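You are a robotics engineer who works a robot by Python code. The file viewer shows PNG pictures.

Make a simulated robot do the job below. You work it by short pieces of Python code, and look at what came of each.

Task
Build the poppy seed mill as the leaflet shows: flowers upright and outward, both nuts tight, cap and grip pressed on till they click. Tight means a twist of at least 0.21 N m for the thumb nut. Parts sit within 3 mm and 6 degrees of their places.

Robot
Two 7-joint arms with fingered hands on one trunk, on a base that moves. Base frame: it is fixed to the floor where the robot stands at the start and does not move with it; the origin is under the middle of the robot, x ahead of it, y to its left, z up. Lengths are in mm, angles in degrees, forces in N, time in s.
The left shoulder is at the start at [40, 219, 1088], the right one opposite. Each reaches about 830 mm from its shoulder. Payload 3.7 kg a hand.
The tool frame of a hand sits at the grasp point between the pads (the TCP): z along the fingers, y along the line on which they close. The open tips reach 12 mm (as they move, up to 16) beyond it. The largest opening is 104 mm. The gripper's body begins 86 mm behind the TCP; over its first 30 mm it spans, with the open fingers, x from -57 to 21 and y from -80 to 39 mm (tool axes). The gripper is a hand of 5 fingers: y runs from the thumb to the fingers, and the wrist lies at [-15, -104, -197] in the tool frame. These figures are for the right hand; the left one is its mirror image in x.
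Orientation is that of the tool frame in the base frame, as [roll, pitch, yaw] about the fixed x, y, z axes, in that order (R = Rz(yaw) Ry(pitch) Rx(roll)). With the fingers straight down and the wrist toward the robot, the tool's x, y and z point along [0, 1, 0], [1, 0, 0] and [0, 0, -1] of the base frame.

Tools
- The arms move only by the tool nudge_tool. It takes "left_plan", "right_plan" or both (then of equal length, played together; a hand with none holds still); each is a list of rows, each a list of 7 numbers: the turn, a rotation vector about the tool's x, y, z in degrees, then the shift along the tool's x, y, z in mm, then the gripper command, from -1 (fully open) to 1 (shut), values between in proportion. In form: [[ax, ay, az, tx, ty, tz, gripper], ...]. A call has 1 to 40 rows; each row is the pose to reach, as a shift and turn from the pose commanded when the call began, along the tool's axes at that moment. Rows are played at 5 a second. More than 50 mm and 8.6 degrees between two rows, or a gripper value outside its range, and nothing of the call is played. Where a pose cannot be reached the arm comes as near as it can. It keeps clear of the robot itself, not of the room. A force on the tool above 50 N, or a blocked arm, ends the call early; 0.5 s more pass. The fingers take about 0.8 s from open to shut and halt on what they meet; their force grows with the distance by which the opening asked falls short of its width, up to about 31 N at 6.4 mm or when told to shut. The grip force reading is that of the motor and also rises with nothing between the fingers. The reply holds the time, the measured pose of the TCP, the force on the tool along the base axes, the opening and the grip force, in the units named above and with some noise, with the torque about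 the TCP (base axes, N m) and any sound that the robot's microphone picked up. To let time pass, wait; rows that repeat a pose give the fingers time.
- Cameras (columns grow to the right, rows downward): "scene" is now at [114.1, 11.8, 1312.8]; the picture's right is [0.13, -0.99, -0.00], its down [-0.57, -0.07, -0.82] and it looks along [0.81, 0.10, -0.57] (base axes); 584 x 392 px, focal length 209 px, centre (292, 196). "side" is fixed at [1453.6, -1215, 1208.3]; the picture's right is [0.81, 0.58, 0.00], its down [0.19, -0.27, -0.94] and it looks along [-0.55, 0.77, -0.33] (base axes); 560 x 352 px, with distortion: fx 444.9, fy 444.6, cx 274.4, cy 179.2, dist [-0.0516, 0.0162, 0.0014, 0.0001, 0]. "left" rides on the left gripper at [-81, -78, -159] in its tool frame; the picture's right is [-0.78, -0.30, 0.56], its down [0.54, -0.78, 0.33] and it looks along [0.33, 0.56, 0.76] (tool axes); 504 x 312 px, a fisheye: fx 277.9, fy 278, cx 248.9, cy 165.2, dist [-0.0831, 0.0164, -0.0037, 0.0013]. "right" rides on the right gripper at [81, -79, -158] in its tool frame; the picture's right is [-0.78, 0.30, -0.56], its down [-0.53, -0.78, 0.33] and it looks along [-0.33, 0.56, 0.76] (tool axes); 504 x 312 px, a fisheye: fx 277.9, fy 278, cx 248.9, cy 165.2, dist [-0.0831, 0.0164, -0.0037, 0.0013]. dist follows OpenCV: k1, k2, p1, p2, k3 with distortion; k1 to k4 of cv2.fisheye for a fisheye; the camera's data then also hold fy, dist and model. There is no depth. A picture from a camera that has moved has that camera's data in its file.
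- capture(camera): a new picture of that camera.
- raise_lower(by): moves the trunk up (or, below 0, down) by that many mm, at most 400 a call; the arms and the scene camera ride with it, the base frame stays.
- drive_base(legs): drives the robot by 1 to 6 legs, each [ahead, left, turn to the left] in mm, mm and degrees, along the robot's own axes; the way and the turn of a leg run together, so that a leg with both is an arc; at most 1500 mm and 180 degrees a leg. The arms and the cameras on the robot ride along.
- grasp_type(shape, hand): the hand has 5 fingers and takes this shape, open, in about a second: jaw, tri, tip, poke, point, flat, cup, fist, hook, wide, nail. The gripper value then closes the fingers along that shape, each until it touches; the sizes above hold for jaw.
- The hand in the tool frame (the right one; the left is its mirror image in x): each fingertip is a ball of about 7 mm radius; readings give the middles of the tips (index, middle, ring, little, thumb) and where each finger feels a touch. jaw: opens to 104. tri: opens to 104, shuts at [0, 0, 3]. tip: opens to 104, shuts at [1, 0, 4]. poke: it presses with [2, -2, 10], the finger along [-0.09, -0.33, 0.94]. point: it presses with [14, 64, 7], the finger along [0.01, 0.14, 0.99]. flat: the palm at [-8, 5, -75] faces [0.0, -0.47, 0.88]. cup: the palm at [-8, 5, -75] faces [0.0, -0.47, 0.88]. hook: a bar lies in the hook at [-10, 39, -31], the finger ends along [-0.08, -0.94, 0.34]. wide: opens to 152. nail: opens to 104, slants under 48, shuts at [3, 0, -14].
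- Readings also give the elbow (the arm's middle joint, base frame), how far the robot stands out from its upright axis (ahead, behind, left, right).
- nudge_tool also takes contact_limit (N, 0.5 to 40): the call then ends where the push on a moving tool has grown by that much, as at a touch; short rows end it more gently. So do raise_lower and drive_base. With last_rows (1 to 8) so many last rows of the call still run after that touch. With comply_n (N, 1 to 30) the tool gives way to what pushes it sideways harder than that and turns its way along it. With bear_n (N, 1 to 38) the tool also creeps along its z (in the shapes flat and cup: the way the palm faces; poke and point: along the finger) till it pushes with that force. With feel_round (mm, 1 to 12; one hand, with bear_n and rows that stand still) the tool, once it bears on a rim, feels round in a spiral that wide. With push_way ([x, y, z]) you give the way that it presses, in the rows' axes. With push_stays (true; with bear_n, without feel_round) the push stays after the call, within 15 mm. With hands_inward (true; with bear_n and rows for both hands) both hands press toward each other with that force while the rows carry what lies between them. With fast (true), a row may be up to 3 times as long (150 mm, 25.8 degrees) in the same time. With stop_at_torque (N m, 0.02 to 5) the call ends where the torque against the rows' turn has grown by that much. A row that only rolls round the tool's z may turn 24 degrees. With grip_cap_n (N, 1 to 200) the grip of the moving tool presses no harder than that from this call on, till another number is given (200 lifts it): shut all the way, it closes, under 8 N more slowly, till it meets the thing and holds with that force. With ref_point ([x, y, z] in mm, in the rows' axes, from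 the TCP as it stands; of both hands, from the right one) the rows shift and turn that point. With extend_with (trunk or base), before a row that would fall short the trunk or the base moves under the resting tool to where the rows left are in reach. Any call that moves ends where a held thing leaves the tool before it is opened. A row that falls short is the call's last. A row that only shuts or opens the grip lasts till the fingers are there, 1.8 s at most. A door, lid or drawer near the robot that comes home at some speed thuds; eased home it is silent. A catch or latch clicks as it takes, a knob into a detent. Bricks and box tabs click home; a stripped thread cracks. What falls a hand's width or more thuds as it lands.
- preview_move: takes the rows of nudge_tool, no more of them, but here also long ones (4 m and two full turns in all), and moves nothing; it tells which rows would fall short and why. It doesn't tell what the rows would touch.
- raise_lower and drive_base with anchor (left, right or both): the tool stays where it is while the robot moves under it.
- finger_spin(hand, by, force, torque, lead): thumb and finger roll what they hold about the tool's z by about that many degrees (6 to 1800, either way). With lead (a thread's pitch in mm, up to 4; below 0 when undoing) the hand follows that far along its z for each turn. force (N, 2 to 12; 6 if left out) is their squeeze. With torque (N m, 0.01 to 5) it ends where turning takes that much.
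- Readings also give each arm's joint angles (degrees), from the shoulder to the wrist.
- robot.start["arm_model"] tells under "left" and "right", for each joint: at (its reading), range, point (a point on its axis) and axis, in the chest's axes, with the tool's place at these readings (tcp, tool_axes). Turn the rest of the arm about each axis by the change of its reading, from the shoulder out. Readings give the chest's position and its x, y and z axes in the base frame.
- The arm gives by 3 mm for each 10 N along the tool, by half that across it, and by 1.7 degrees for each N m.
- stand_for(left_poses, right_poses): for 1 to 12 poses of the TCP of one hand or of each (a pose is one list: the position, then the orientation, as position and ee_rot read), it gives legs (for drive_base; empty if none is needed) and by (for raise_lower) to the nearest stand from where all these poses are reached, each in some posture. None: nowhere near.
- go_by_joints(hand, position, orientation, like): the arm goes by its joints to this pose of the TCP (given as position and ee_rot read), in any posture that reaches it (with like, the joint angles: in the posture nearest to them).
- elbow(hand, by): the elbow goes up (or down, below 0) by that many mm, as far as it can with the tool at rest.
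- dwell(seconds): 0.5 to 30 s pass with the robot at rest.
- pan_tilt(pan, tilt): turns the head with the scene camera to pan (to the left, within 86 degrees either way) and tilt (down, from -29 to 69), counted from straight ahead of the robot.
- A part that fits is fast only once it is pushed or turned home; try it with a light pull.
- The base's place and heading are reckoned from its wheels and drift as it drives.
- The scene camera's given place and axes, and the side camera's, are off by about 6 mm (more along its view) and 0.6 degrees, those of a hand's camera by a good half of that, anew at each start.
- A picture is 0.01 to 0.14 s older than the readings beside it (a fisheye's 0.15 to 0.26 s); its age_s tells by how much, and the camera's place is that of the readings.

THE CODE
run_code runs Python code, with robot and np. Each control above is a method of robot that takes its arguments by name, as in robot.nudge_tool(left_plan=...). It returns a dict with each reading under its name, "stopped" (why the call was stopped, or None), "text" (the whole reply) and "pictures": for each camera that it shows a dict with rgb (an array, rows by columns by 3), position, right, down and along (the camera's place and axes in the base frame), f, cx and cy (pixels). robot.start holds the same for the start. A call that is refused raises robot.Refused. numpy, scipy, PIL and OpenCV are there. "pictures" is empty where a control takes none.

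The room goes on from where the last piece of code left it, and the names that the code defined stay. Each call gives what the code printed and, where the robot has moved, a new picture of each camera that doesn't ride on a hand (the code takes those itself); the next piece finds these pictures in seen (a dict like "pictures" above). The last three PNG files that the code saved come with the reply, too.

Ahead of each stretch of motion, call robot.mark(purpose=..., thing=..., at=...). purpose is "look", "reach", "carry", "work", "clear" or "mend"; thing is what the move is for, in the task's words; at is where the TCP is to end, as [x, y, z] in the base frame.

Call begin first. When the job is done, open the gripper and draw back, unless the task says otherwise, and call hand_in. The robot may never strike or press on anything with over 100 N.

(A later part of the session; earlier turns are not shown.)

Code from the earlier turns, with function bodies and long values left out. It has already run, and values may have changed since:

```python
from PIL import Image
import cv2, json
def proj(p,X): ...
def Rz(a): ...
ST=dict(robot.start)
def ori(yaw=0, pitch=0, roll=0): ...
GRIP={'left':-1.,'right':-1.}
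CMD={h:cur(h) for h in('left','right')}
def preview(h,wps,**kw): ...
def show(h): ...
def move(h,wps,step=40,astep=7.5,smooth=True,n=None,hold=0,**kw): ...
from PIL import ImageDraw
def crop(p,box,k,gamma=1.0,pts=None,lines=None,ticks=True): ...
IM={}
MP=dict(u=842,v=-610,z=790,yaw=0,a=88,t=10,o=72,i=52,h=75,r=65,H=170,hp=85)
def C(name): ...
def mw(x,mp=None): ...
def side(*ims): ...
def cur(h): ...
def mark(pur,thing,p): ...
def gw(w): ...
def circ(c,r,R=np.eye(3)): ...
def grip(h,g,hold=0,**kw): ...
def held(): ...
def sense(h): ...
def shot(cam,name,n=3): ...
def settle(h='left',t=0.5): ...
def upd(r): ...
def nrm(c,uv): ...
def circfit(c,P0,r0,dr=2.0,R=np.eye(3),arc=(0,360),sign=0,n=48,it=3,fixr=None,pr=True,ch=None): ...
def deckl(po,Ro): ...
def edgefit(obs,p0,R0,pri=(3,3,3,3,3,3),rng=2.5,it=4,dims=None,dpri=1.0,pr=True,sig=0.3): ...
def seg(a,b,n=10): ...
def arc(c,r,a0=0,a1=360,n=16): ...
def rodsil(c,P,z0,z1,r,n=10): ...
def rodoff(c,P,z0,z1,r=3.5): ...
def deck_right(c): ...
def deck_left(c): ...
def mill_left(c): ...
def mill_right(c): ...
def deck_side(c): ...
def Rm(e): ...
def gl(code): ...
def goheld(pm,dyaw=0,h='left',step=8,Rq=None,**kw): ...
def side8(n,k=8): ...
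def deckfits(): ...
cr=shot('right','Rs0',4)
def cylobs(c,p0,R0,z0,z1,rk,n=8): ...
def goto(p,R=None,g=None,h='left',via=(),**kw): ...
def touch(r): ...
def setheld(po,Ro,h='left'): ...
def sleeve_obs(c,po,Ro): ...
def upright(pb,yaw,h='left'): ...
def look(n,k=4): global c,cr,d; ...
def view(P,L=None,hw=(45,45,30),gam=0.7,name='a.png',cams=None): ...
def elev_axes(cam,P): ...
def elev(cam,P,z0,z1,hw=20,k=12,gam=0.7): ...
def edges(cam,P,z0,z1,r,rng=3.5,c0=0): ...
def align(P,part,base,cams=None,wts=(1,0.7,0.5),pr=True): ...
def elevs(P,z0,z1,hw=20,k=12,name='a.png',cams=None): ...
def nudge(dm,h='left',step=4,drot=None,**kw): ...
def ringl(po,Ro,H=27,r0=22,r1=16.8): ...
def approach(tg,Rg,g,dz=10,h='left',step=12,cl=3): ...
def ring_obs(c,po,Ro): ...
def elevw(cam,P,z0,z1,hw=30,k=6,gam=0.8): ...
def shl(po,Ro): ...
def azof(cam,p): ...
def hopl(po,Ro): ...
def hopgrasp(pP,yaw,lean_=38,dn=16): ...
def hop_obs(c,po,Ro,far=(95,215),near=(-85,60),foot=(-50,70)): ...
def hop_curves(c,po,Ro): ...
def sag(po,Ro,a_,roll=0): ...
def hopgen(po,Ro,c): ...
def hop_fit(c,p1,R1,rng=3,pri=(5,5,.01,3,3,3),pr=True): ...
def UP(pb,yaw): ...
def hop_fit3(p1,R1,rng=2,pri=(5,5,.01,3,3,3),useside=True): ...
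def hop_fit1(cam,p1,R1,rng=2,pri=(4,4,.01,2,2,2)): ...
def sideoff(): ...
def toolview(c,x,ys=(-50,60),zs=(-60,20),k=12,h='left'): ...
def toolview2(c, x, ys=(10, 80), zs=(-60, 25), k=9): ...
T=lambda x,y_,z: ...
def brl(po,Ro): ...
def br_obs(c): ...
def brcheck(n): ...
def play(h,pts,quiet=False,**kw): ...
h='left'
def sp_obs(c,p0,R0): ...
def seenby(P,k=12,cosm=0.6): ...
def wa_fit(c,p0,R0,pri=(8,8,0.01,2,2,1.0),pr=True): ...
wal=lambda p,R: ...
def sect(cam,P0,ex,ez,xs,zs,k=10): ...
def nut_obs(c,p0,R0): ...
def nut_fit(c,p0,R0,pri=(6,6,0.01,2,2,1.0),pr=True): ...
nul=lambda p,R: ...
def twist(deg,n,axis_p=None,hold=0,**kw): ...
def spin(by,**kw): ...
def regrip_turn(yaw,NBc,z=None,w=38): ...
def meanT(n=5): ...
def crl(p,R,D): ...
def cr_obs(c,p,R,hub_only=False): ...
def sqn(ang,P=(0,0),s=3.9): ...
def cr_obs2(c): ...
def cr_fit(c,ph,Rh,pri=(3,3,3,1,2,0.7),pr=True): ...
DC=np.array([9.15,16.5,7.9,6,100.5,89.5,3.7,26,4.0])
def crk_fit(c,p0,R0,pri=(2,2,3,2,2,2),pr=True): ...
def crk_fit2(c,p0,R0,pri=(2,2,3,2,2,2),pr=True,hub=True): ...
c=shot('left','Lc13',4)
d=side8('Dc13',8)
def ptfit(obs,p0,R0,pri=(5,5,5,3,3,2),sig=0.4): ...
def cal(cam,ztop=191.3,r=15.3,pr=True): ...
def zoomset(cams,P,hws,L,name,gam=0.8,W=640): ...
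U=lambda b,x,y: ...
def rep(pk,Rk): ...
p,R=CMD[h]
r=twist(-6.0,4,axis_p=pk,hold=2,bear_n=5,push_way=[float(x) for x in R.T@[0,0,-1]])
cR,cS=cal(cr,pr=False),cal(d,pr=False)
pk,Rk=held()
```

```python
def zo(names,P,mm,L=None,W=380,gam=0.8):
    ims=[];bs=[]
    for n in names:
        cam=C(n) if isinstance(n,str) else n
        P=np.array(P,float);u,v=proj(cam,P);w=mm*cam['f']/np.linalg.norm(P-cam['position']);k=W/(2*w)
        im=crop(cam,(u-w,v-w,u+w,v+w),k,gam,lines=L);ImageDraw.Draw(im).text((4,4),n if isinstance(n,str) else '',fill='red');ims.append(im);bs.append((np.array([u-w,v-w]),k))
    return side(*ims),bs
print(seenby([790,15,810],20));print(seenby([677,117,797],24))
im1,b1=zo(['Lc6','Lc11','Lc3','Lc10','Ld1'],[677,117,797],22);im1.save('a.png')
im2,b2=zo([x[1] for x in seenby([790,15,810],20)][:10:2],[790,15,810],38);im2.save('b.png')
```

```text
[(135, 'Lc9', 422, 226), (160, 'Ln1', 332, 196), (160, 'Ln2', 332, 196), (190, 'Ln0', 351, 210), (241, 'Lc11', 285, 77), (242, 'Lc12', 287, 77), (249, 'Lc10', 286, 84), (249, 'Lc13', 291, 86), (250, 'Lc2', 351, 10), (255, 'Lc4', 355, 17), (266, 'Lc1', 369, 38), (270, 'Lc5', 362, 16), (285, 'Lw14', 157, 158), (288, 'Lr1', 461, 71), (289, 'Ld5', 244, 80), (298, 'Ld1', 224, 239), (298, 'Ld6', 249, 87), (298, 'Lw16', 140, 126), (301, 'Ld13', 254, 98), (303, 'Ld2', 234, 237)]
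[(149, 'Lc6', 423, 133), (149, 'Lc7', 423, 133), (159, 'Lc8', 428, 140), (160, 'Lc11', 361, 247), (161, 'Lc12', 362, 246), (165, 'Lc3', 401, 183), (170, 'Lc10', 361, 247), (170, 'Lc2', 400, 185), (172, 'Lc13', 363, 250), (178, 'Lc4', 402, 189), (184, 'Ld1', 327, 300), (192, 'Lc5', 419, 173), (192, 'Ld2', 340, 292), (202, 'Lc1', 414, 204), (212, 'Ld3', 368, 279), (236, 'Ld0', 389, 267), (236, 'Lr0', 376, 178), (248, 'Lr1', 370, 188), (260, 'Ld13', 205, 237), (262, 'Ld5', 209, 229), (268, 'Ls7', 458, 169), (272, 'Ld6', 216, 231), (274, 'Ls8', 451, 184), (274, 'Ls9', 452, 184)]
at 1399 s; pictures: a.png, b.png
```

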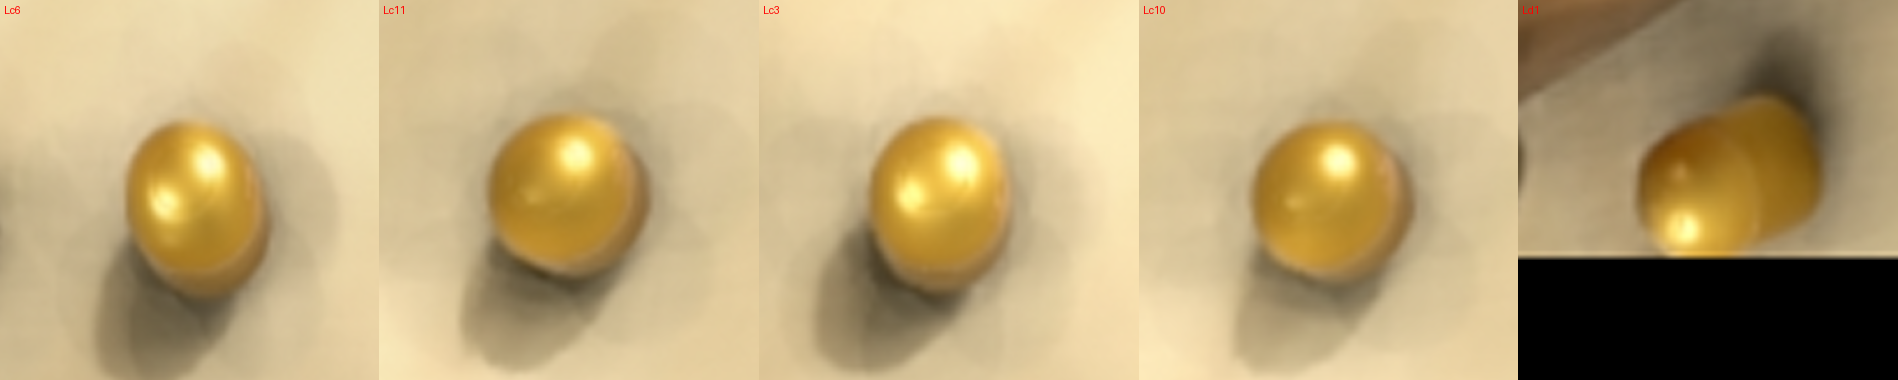

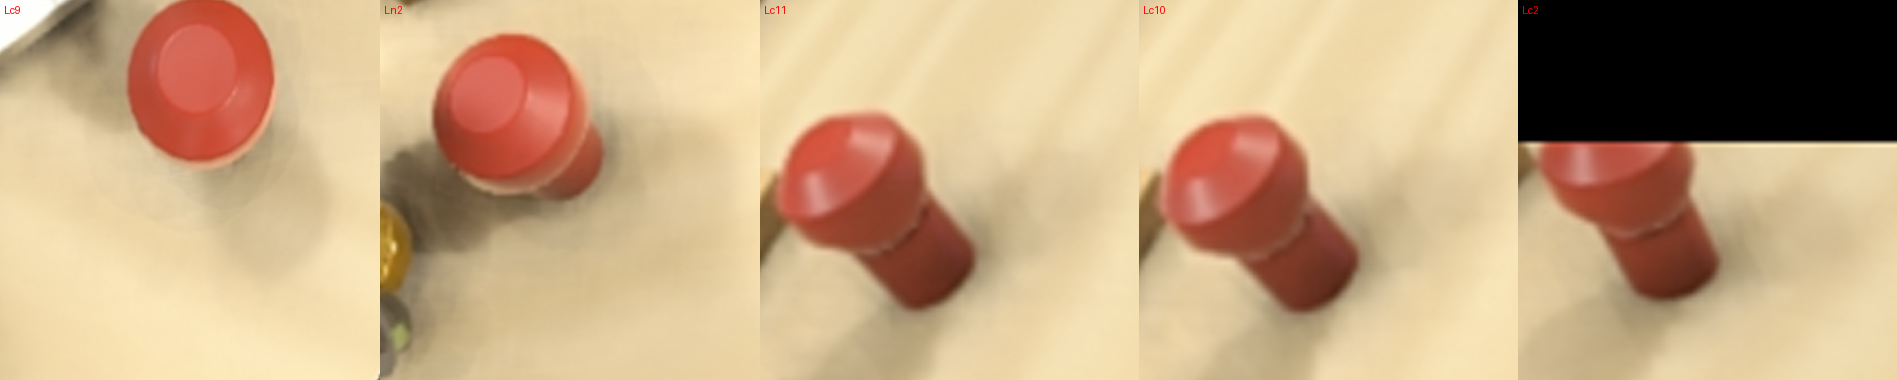

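```python
def welev(cam,P,z0,z1,hw=20,k=10,gam=0.8,tag=''):
    v=(cam['position']-np.r_[P[:2],0])[:2];v=v/np.linalg.norm(v);t=np.array([-v[1],v[0]])
    ss=np.arange(-hw,hw,1/k);zs=np.arange(z1,z0,-1/k);Z,S=np.meshgrid(zs,ss,indexing='ij')
    X=np.stack([P[0]+S*t[0],P[1]+S*t[1],Z],-1).reshape(-1,3);uv=proj(cam,X).reshape(*Z.shape,2).astype(np.float32)
    a_=cv2.remap(np.asarray(cam['rgb']).astype(np.float32),uv[...,0],uv[...,1],cv2.INTER_CUBIC)
    im=Image.fromarray((np.clip(a_/255,0,1)**gam*255).astype(np.uint8));dr=ImageDraw.Draw(im)
    for s in range(-int(hw//5)*5,int(hw)+1,5): dr.line([((s+hw)*k,0),((s+hw)*k,10)],fill='blue');dr.text(((s+hw)*k-4,12),str(s),fill='blue')
    for z in range(int(np.ceil(z0/10))*10,int(z1),10): dr.line([(0,(z1-z)*k),(10,(z1-z)*k)],fill='blue');dr.text((12,(z1-z)*k-5),str(z),fill='blue')
    for y in range(0,im.height,12): dr.line([(hw*k,y),(hw*k,y+3)],fill=(0,255,255))
    dv=cam['position']-np.r_[P[:2],(z0+z1)/2];el=np.degrees(np.arctan2(dv[2],np.linalg.norm(dv[:2])))
    dr.text((4,im.height-14),'%s t=%s el=%.0f'%(tag,t.round(2),el),fill='blue')
    return im
def lowviews(P,maxd=450):
    L=[]
    for dd_,n,u_,v_ in seenby(P,200):
        cc=C(n);dv=cc['position']-np.array(P);el=np.degrees(np.arctan2(dv[2],np.linalg.norm(dv[:2])))
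        if dd_<maxd: L.append((round(el),dd_,n,round(np.degrees(np.arctan2(dv[1],dv[0])))))
    return sorted(L)
lc=lowviews([677,117,797],400);lg=lowviews([790,15,810],400);print(lc[:20]);print(lg[:20])
side(*[welev(C(x[2]),np.array([677,117.]),775,820,16,10,tag=x[2]) for x in lc[:6]]).save('a.png')
side(*[welev(C(x[2]),np.array([790,15.]),775,850,22,7,tag=x[2]) for x in lg[:6]]).save('b.png')
```

```text
[(25, 390, 'Le2', -85), (27, 307, 'Lw16', -114), (28, 315, 'Lw13', -116), (29, 306, 'Lw14', -109), (29, 312, 'Lw15', -115), (33, 327, 'Lw17', -114), (34, 338, 'Lw12', -117), (36, 184, 'Ld1', 178), (38, 260, 'Ld13', -135), (39, 192, 'Ld2', 178), (45, 212, 'Ld3', 178), (45, 287, 'Ld10', -135), (45, 287, 'Ld11', -135), (45, 287, 'Ld12', -135), (45, 287, 'Ld7', -135), (45, 287, 'Ld8', -135), (45, 287, 'Ld9', -135), (47, 262, 'Ld5', -128), (47, 293, 'Ld14', -134), (47, 293, 'Ld15', -134)]
[(19, 298, 'Ld1', 158), (21, 303, 'Ld2', 158), (25, 298, 'Lw16', -147), (26, 309, 'Lw13', -148), (26, 315, 'Ld3', 158), (27, 303, 'Lw15', -147), (29, 285, 'Lw14', -143), (29, 301, 'Ld13', -171), (30, 331, 'Ld0', 158), (31, 304, 'Le2', -108), (32, 316, 'Lw17', -147), (32, 332, 'Lw12', -148), (35, 241, 'Lc11', 146), (35, 242, 'Lc12', 146), (36, 323, 'Ld10', -171), (36, 323, 'Ld11', -171), (36, 323, 'Ld12', -171), (36, 323, 'Ld7', -171), (36, 323, 'Ld8', -171), (36, 323, 'Ld9', -171)]
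at 1399 s; pictures: a.png, b.png
```

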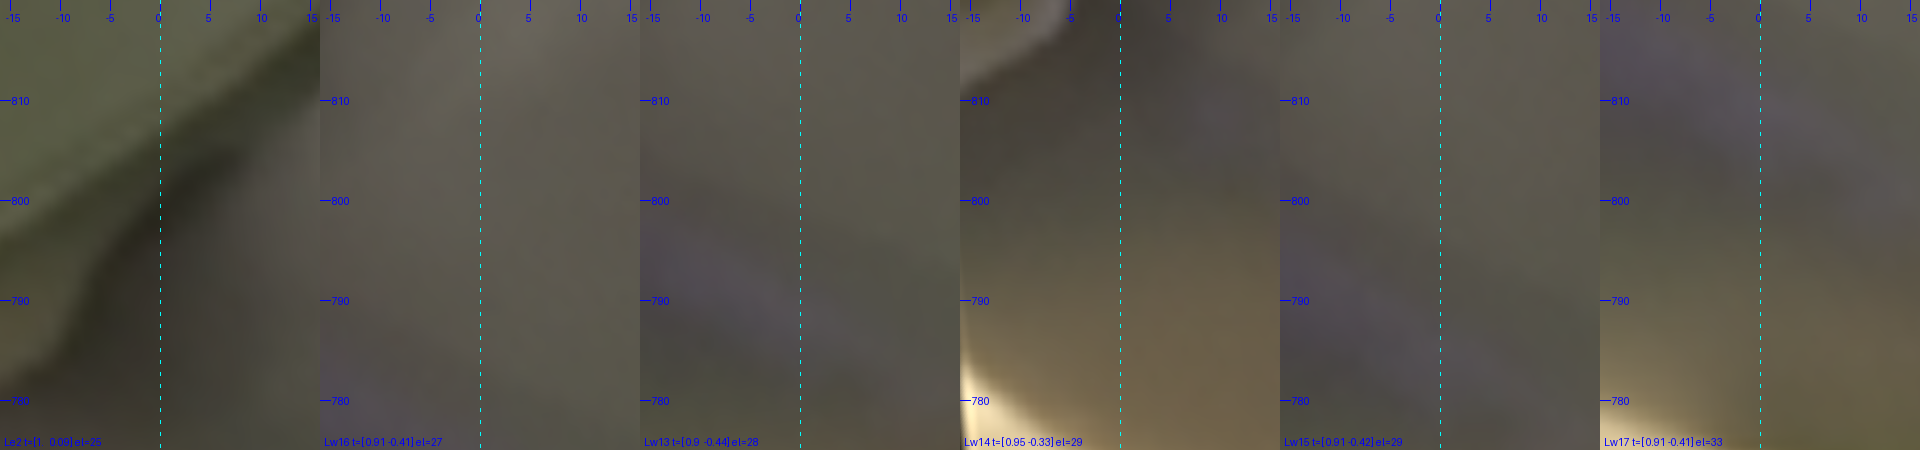

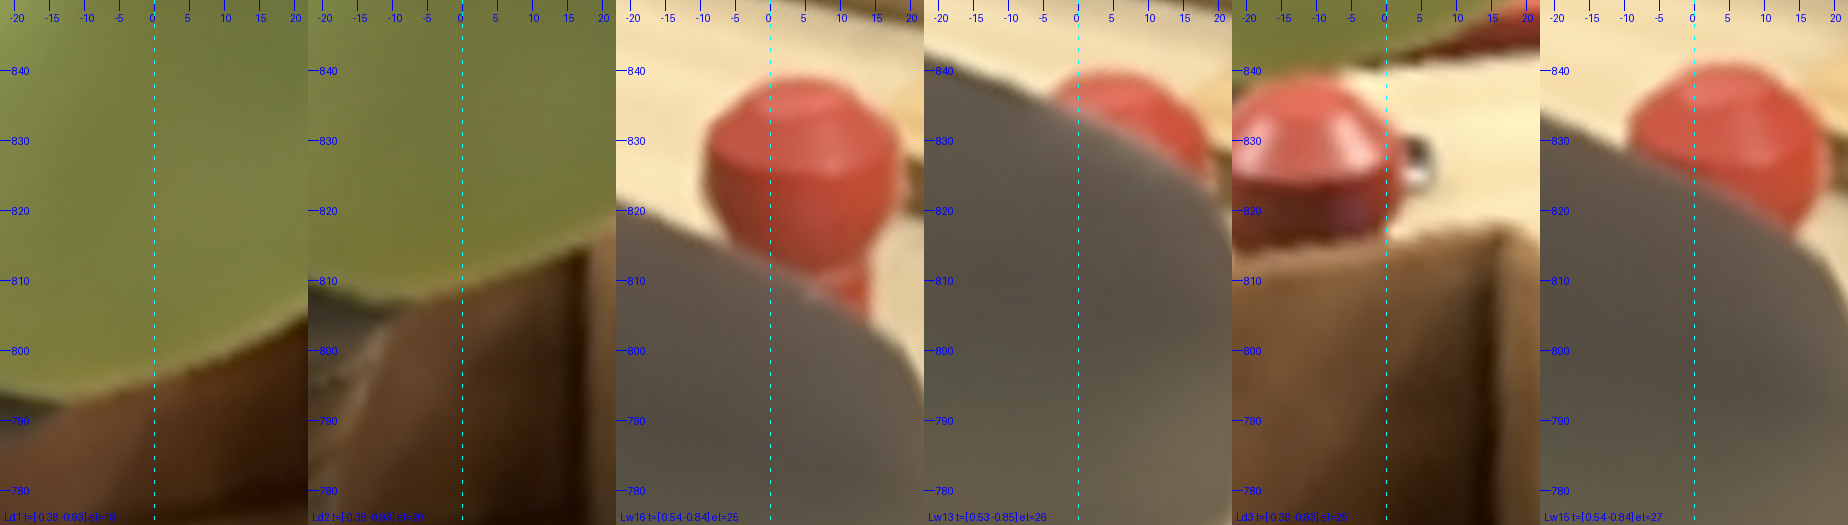

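```python
side(*[welev(C(n),np.array([677,117.]),772,820,16,10,tag=n) for n in ['Ld1','Ld2','Ld3','Lc6','Lc11','Lc3']]).save('a.png')
side(*[welev(C(n),np.array([792,14.]),770,850,22,7,tag=n) for n in ['Lc11','Lc10','Lc13','Lc1','Lc5','Ln0']]).save('b.png')
print([(n,IM[n]['stand'] is IM['Lc11']['stand']) for n in ['Ld1','Lw16','Ln0']])
```

```text
[('Ld1', True), ('Lw16', True), ('Ln0', True)]
at 1399 s; pictures: a.png, b.png
```

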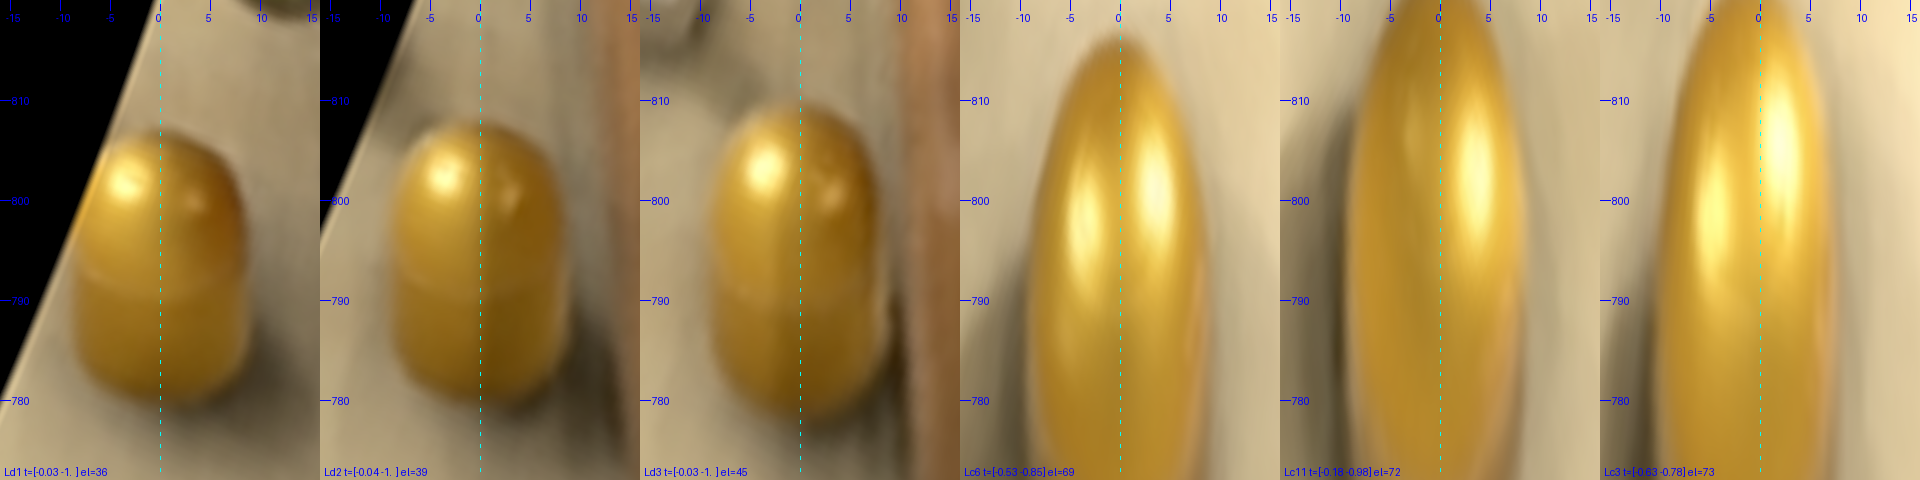

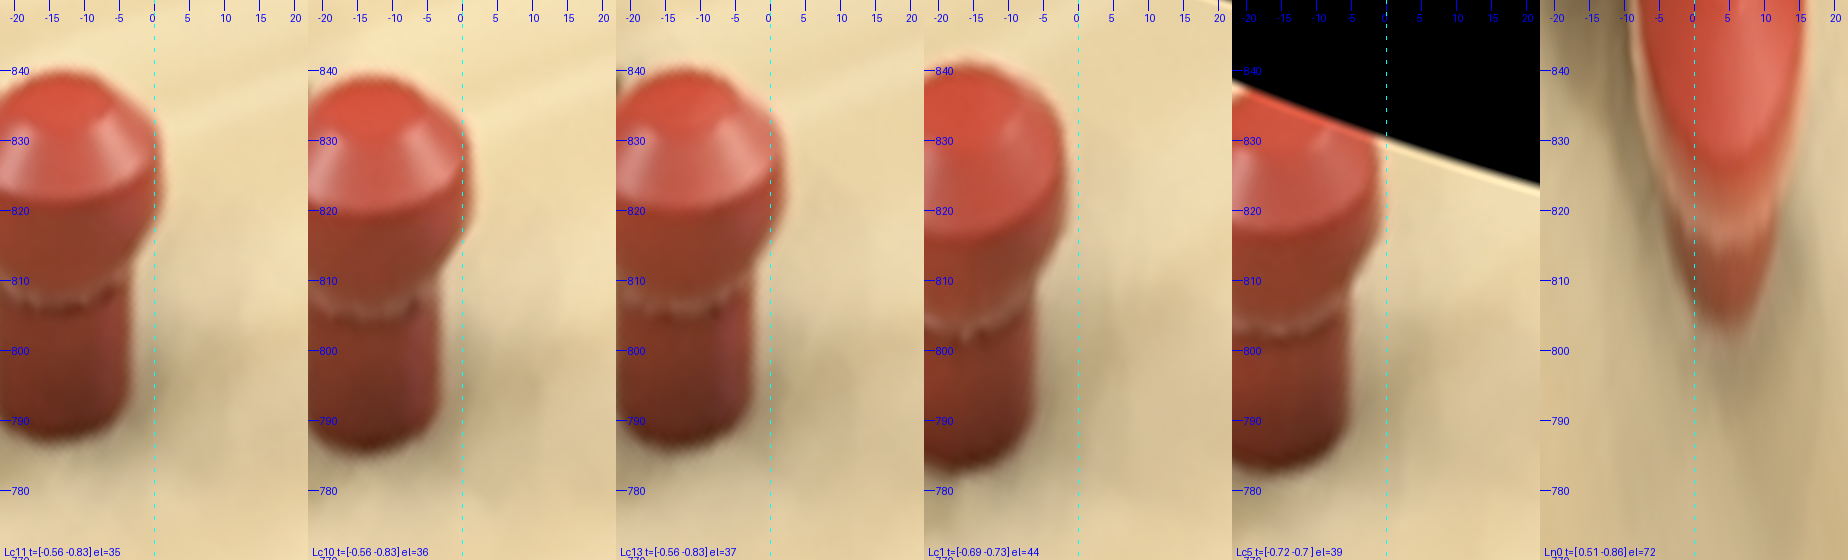

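```python
CAP=np.array([677,117.3,787.]);GRP=np.array([808.5,19.1,787.])
p,R=CMD[h]
wp=[(p+[0,0,14],R,gw(36)),(p+[0,0,42],R,gw(40)),(np.array([800,-380,1045.]),ori(-45),gw(60)),(np.array([715,-20,945.]),ori(12),gw(90)),(np.array([672,115,850.]),ori(25),-1)]
r=preview(h,wp,step=45,astep=8)
print(ST['left_fingertips'])
```

```text
21 rows: every row is in reach
left fingertips at the last pose, as now bent (base frame): [[655.0, 234.0, 842.0], [636.0, 231.0, 904.0], [625.0, 244.0, 912.0], [618.0, 253.0, 917.0], [633.0, 218.0, 844.0]]
[[-0.2, 14.8, 4.0], [8.0, -3.2, -57.8], [25.0, -4.3, -66.3], [37.0, -4.5, -71.2], [-0.1, -12.9, 1.7]]
at 1401 s; pictures: scene, side
```

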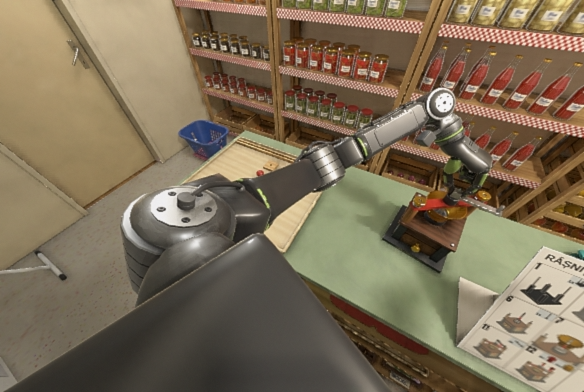

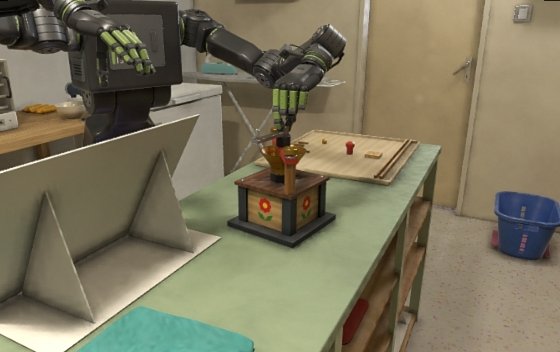

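```python
p,R=CMD[h];mark('clear','crank',p+[0,0,45])
r=play(h,[(p+[0,0,1.2],R,gw(24)),(p+[0,0,2],R,gw(34)),(p+[0,0,3],R,gw(36))],quiet=True)
r=move(h,[(p+[0,0,45],R,gw(44))],step=10,contact_limit=3)
print(r['stopped']);settle(h,0.5)
look('c21');cL,cR,cS=cal(c),cal(cr),cal(d)
pk=mw([0,0,194]);Rk=Rz(MP['yaw']-90)
elevs([0,0],170,240,20,14,'a.png',cams=(cL,cR,cS))
bs=zoomset([cL,cR,cS],mw([0,-45,205]),[90,60,36],crl(pk,Rk,DC),'b.png')
```

```text
left t 1405.8 pos [ 837.7 -593.6 1049.2] err [ 1.2  0.3 -2.5] rot err [-0.2  0.   0. ] F [-0.7 -0.9  0.3] T [-0.02  0.01  0.01] w 42.9 gf 0.1 q [69.8, 16.2, -33.2, 54.7, 82.8, -85.1, -52.7]
None
edgefit [-0.    0.   -0.    2.29 -0.14  0.72] dims [15.42] sd [0.01 0.01 0.01 0.51 1.1  1.72 0.16] mean res [0.06, -0.01, 0.13, 0.12, -0.17]
edgefit [ 0.   -0.    0.   -0.39  1.31 -0.12] dims [15.23] sd [0.01 0.01 0.01 1.61 0.52 1.18 0.15] mean res [-0.12, 0.06, 0.11, 0.11, 0.35]
edgefit [ 0.    0.    0.    0.92  0.43 -0.07] dims [15.14] sd [0.01 0.01 0.01 0.88 1.85 0.54 0.19] mean res [-0.12, 0.03, 0.05, 0.64, -0.29]
at 1408 s; pictures: scene, side, a.png, b.png
```

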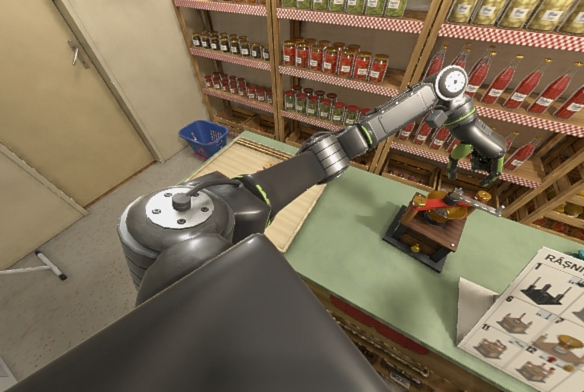

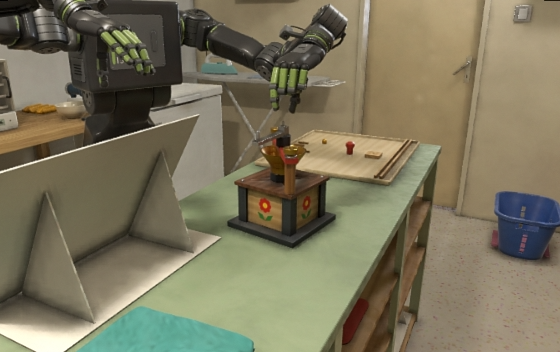

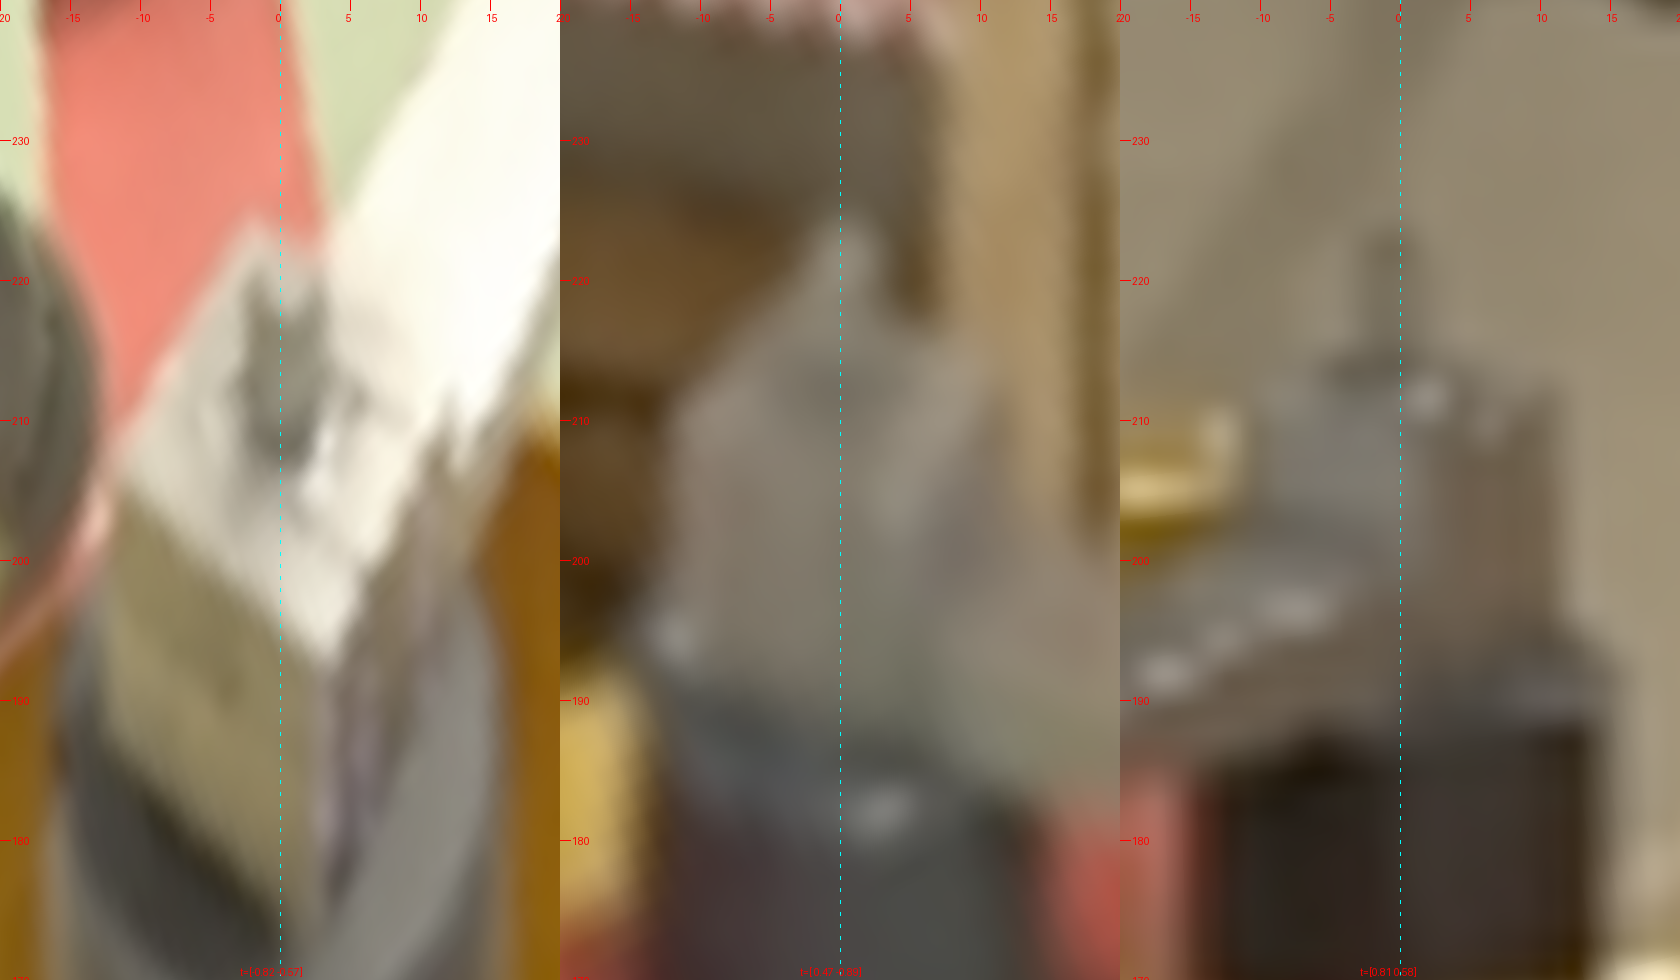

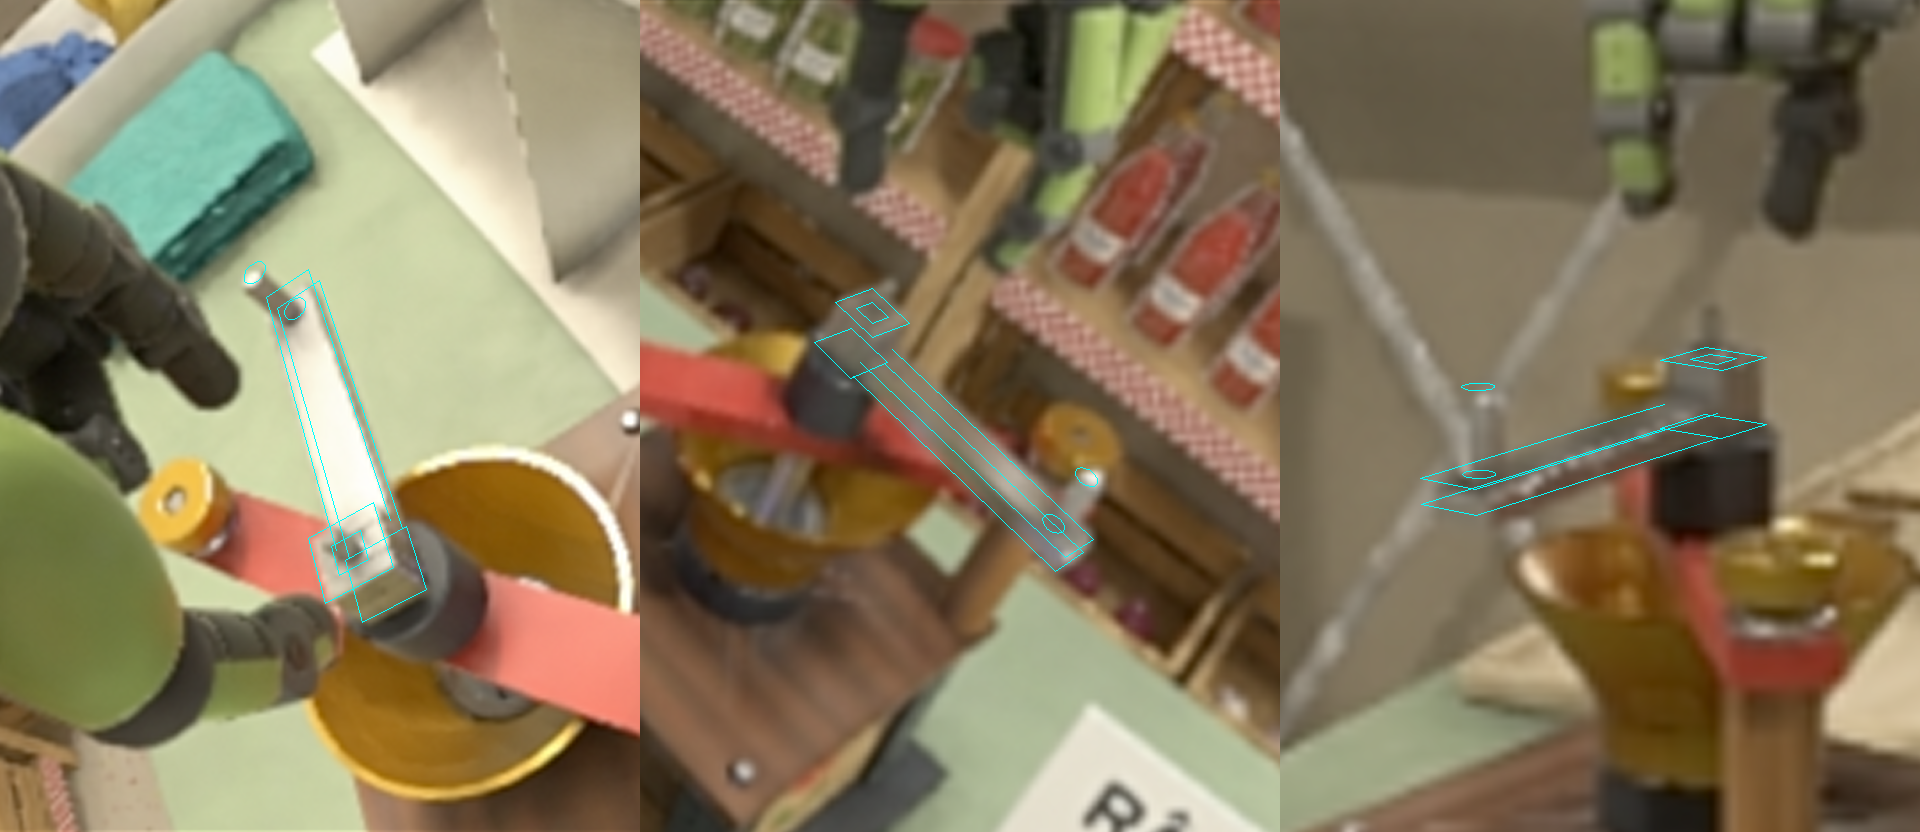

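```python
mark('reach','cap',CAP+[0,0,10])
wp=[(np.array([815,-430,1048.]),ori(-55),gw(60)),(np.array([715,-20,945.]),ori(12),gw(90)),(np.array([675,116,845.]),ori(25),-1)]
r=move(h,wp,step=42,astep=8)
upd(robot.grasp_type(shape='tri',hand='left'));GRIP[h]=-1;sense(h);show(h);print(ST['left_fingertips'])
c=shot('left','Lp0',4)
im,b_=zo([c],CAP+[0,0,9],30,L=[circ(CAP,8.7),circ(CAP+[0,0,10.5],8.7)],W=600);side(im,Image.fromarray(np.asarray(c['rgb']).astype(np.uint8)).resize((1008,624))).save('a.png')
```

```text
left t 1413.3 pos [679.8 115.  840.2] err [ 4.8 -1.  -4.8] rot err [-0.5 -0.2 -0.2] F [ 0.3 -0.8  0. ] T [-0.01  0.    0.02] w 96.1 gf 0.1 q [53.5, 114.0, -106.5, 99.4, 27.1, -15.6, 94.4]
left t 1414.3 pos [679.8 114.9 840.1] err [ 4.8 -1.1 -4.9] rot err [-0.5 -0.2 -0.3] F [ 0.   0.9 -0.8] T [ 0.01 -0.   -0.01] w 97.4 gf 0.0 q [53.4, 114.0, -106.5, 99.4, 27.2, -15.6, 94.4]
[[-9.1, 55.1, 4.4], [9.3, 52.6, 3.8], [25.4, -7.6, -56.0], [37.5, -7.3, -61.8], [0.3, -58.8, 1.8]]
at 1415 s; pictures: scene, side, a.png
```

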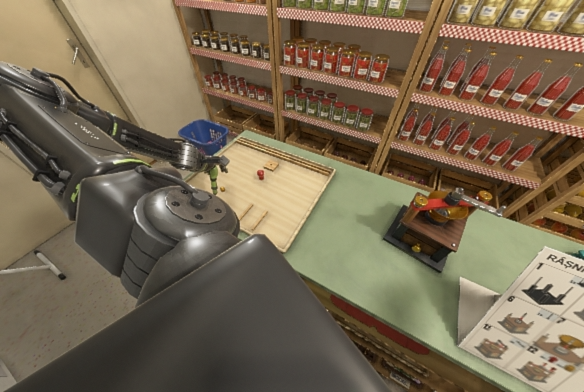

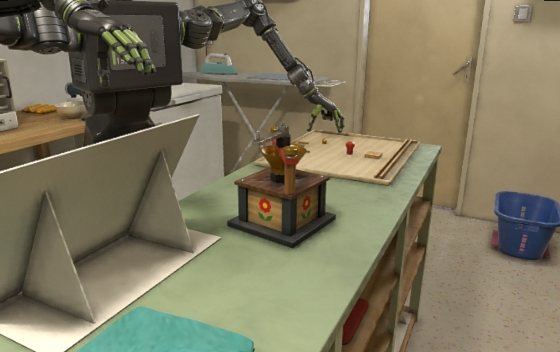

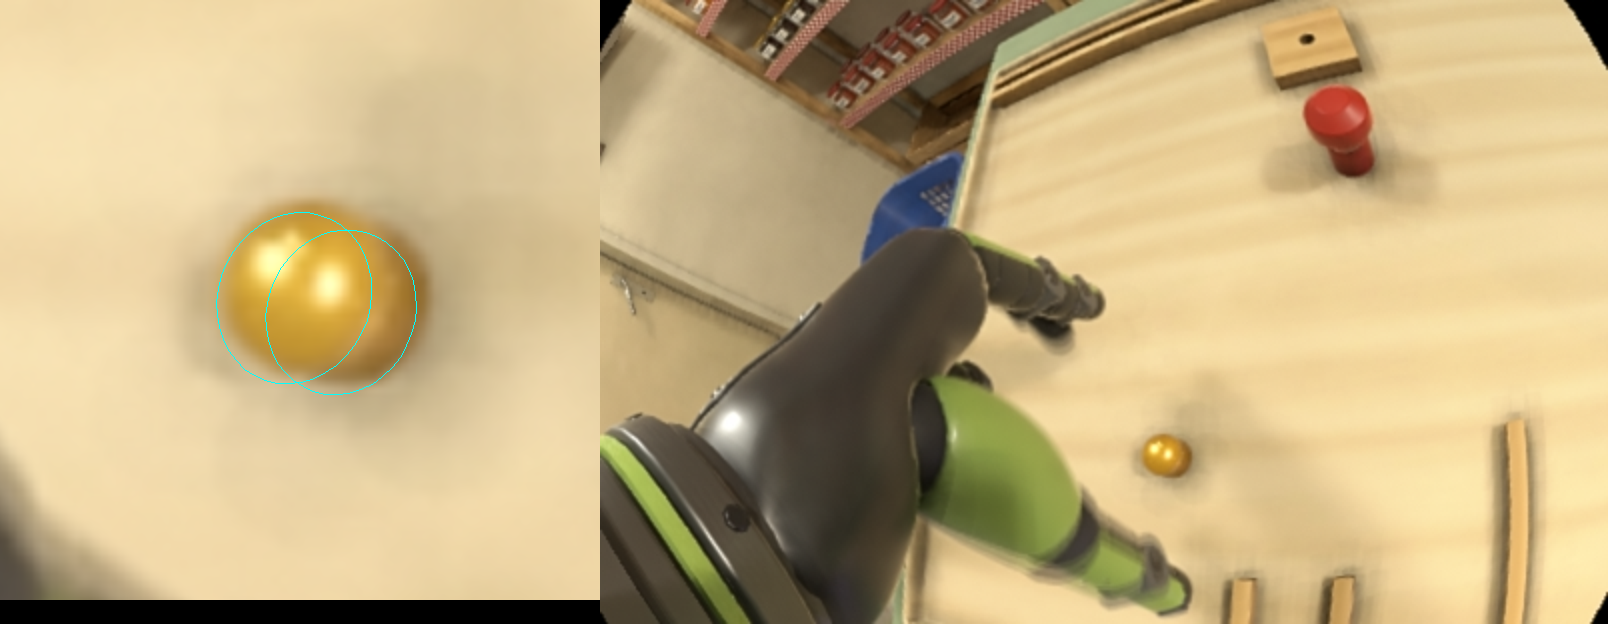

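```python
def capfit(cam,p0,R0=np.eye(3),pri=(.01,.01,.01,3,3,0.3),r0=8.7):
    v=R0.T@(cam['position']-p0);az=np.degrees(np.arctan2(v[1],v[0]))
    ob,_=cylobs(cam,p0,R0,1,10,0)
    ob+=[(cam,lambda d:arc([0,0,0],d[0],az-75,az+75,14))]
    return edgefit(ob,p0,R0,pri=pri,dims=[r0],dpri=0.3,rng=3)
pc_,_,dd=capfit(c,CAP);print(pc_);CAP=pc_
im,b_=zo([c],CAP+[0,0,9],20,L=[circ(CAP,dd[0]),circ(CAP+[0,0,10.5],dd[0])],W=500)
Rg=ori(25)
r=goto(CAP+[0,0,22]-Rg@[0,1.0,0],Rg,gw(36),step=10,contact_limit=3)
c=shot('left','Lp1',4);pc_,_,dd=capfit(c,CAP);print(pc_,cur(h)[1].T@(pc_-cur(h)[0]),ST['left_fingertips'])
im2,b_=zo([c],CAP+[0,0,9],45,L=[circ(pc_,dd[0]),circ(pc_+[0,0,10.5],dd[0])],W=500);side(im,im2).save('a.png')
```

```text
edgefit [ 0.    0.   -0.    0.96 -1.33  0.  ] dims [8.85] sd [0.01 0.01 0.01 0.1  0.21 0.3  0.08] mean res [-0.04, -0.04, -0.02]
[677.95505752 115.96955324 787.0009716 ]
left t 1419.2 pos [676.4 116.5 808.2] err [ 4.1 -0.1 -5.6] rot err [-0.4 -0.7  0.1] F [ 0.7 -1.  -0.2] T [-0.03 -0.    0.  ] w 35.0 gf 0.0 q [65.2, 111.4, -118.8, 96.8, 18.0, -17.3, 100.4]
edgefit [-0.    0.    0.    1.75  0.76  0.01] dims [8.79] sd [0.01 0.01 0.01 0.1  0.23 0.3  0.07] mean res [-0.0, 0.02, 0.02]
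[679.70154123 116.7261466  787.01293956] [-1.08345726  2.7883267  21.12190292] [[-8.7, 25.4, 3.5], [9.3, 24.8, 4.2], [25.1, -7.1, -54.8], [36.0, -7.5, -62.2], [-1.1, -25.9, 3.0]]
at 1420 s; pictures: scene, side, a.png
```

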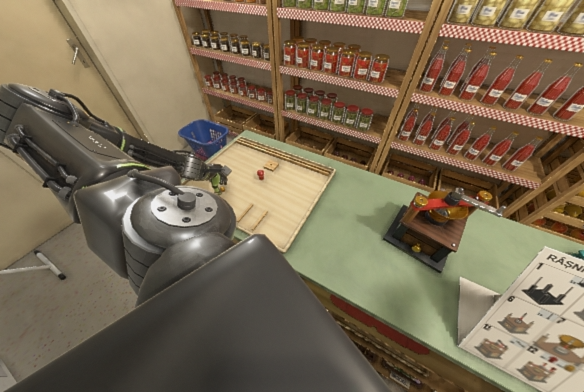

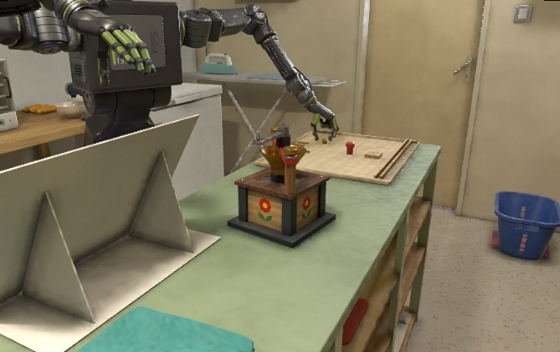

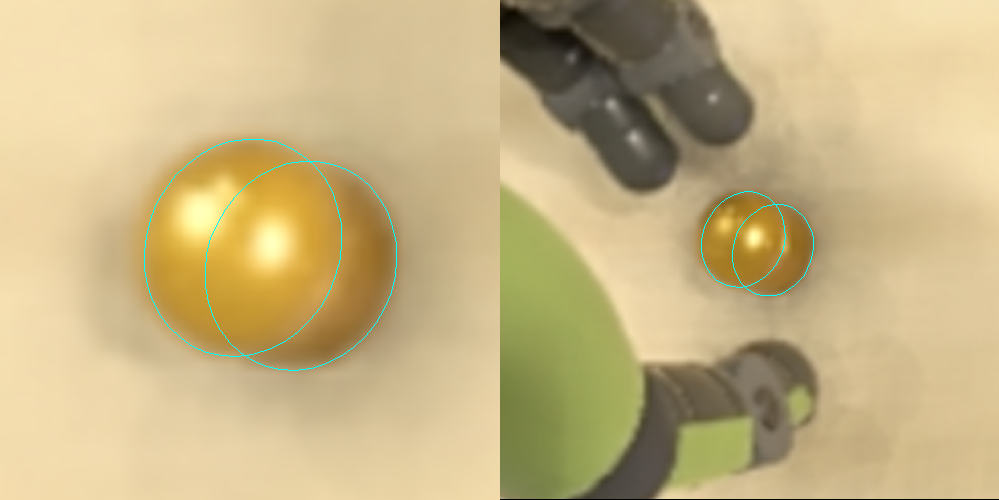

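```python
p,R=cur(h);tg=pc_-R@[0,1.4,0];tg[2]=797.8
r=goto(tg,None,gw(32),step=3,contact_limit=2.5);print(r['stopped'])
c=shot('left','Lp2',4);pc2,_,dd=capfit(c,pc_);print(pc2,cur(h)[1].T@(pc2-cur(h)[0]),ST['left_fingertips'])
im,b_=zo([c],pc2+[0,0,9],40,L=[circ(pc2,dd[0]),circ(pc2+[0,0,10.5],dd[0])],W=600);im.save('a.png')
```

```text
left t 1422.8 pos [677.8 115.1 797.7] err [ 3.6 -1.2 -5.8] rot err [-0.3 -0.5 -0.1] F [-0.5  0.5 -0.6] T [-0.02  0.   -0.01] w 32.0 gf 0.0 q [68.2, 110.1, -122.1, 95.3, 16.0, -17.4, 102.2]
None
edgefit [ 0.    0.   -0.   -1.2  -1.5  -0.02] dims [8.4] sd [0.01 0.01 0.01 0.11 0.24 0.3  0.09] mean res [-0.04, 0.08, 0.06]
[678.49912801 115.22757182 786.9912119 ] [-0.0494203   0.74994731 10.79679013] [[-8.6, 23.4, 3.6], [8.9, 22.5, 3.3], [25.1, -7.1, -54.8], [36.0, -7.5, -62.2], [-0.1, -25.0, 2.9]]
at 1423 s; pictures: scene, side, a.png
```

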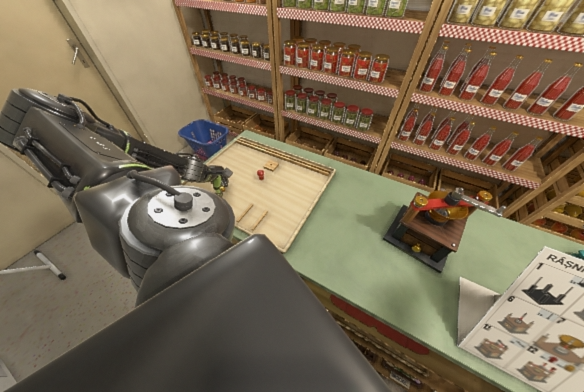

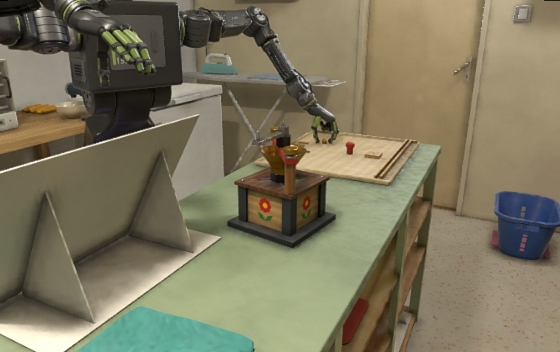

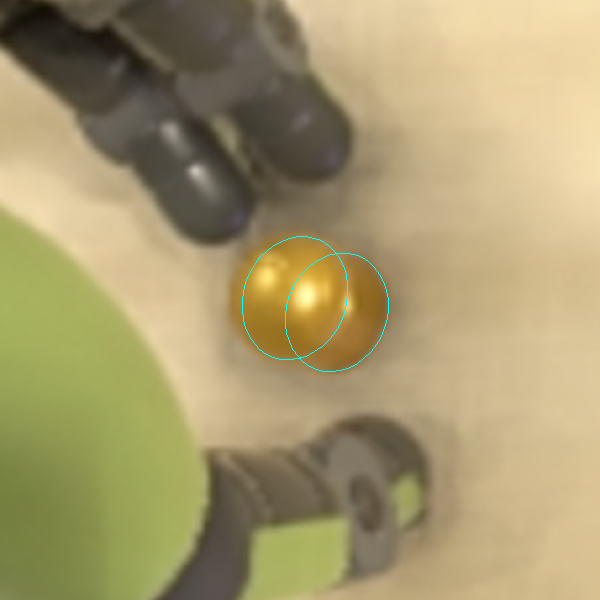

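```python
p,R=CMD[h];R0_=cur(h)[1]
r=move(h,[(p+R0_@[0,-0.3,0]+[0,0,-3.5],R,gw(28))],step=1.2,contact_limit=1.8);print(r['stopped']);touch(r)
zt=cur(h)[0][2]
p,R=CMD[h];CMD[h]=(p+[0,0,0.8],R)
r=grip(h,1,hold=2,grip_cap_n=8);touch(r)
c=shot('left','Lp3',4);pc2,_,dd=capfit(c,pc2);print(pc2,cur(h)[1].T@(pc2-cur(h)[0]),ST['left_fingertips'])
im,b_=zo([c],pc2+[0,0,9],40,L=[circ(pc2,dd[0]),circ(pc2+[0,0,10.5],dd[0])],W=600);im.save('a.png')
```

```text
left t 1426.3 pos [678.3 116.9 797.2] err [ 4.5  0.8 -2.9] rot err [-0.4 -0.5 -0. ] F [0.8 0.3 0.5] T [-0.   -0.02  0.  ] w 29.0 gf 0.0 q [68.5, 110.1, -122.5, 95.2, 15.8, -17.3, 102.3]
  | stopped in row 2 (left hand): the force on the tool changed by as much as was asked; the commanded pose now lies on the row's line, as far along as the tool got
stopped in row 2 (left hand): the force on the tool changed by as much as was asked; the commanded pose now lies on the row's line, as far along as the tool got
['left_touch: [-, -, -, -, [-4.2, -24.4, 12.2]]'] [[-8.3, 22.6, 4.4], [8.9, 20.8, 4.1], [0.4, -21.6, 3.0]]
left t 1428.4 pos [678.3 117.1 797. ] err [ 4.4  0.9 -3.8] rot err [-0.4 -0.5  0. ] F [-0.1  1.1  0. ] T [-0.03  0.01 -0.03] w 9.2 gf 7.9 q [68.6, 110.1, -122.6, 95.2, 15.7, -17.3, 102.4]
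['left_touch: [[-5.4, 7.5, 3.0], [6.0, 6.8, 3.2], -, -, [-0.3, -8.8, 2.2]]'] [[-7.4, 11.3, 4.1], [9.1, 10.4, 4.2], [-0.4, -13.6, 2.3]]
edgefit [-0.   -0.    0.    0.84 -0.08 -0.01] dims [7.28] sd [0.01 0.01 0.01 0.1  0.25 0.3  0.09] mean res [0.03, 0.04, -0.09]
[679.34350225 115.14950971 786.9797809 ] [-2.23419883  0.11745142 10.00723985] [[-7.4, 11.3, 4.1], [9.1, 10.4, 4.2], [25.1, -7.4, -62.7], [36.5, -8.1, -69.2], [-0.4, -13.6, 2.3]]
at 1429 s; pictures: scene, side, a.png
```

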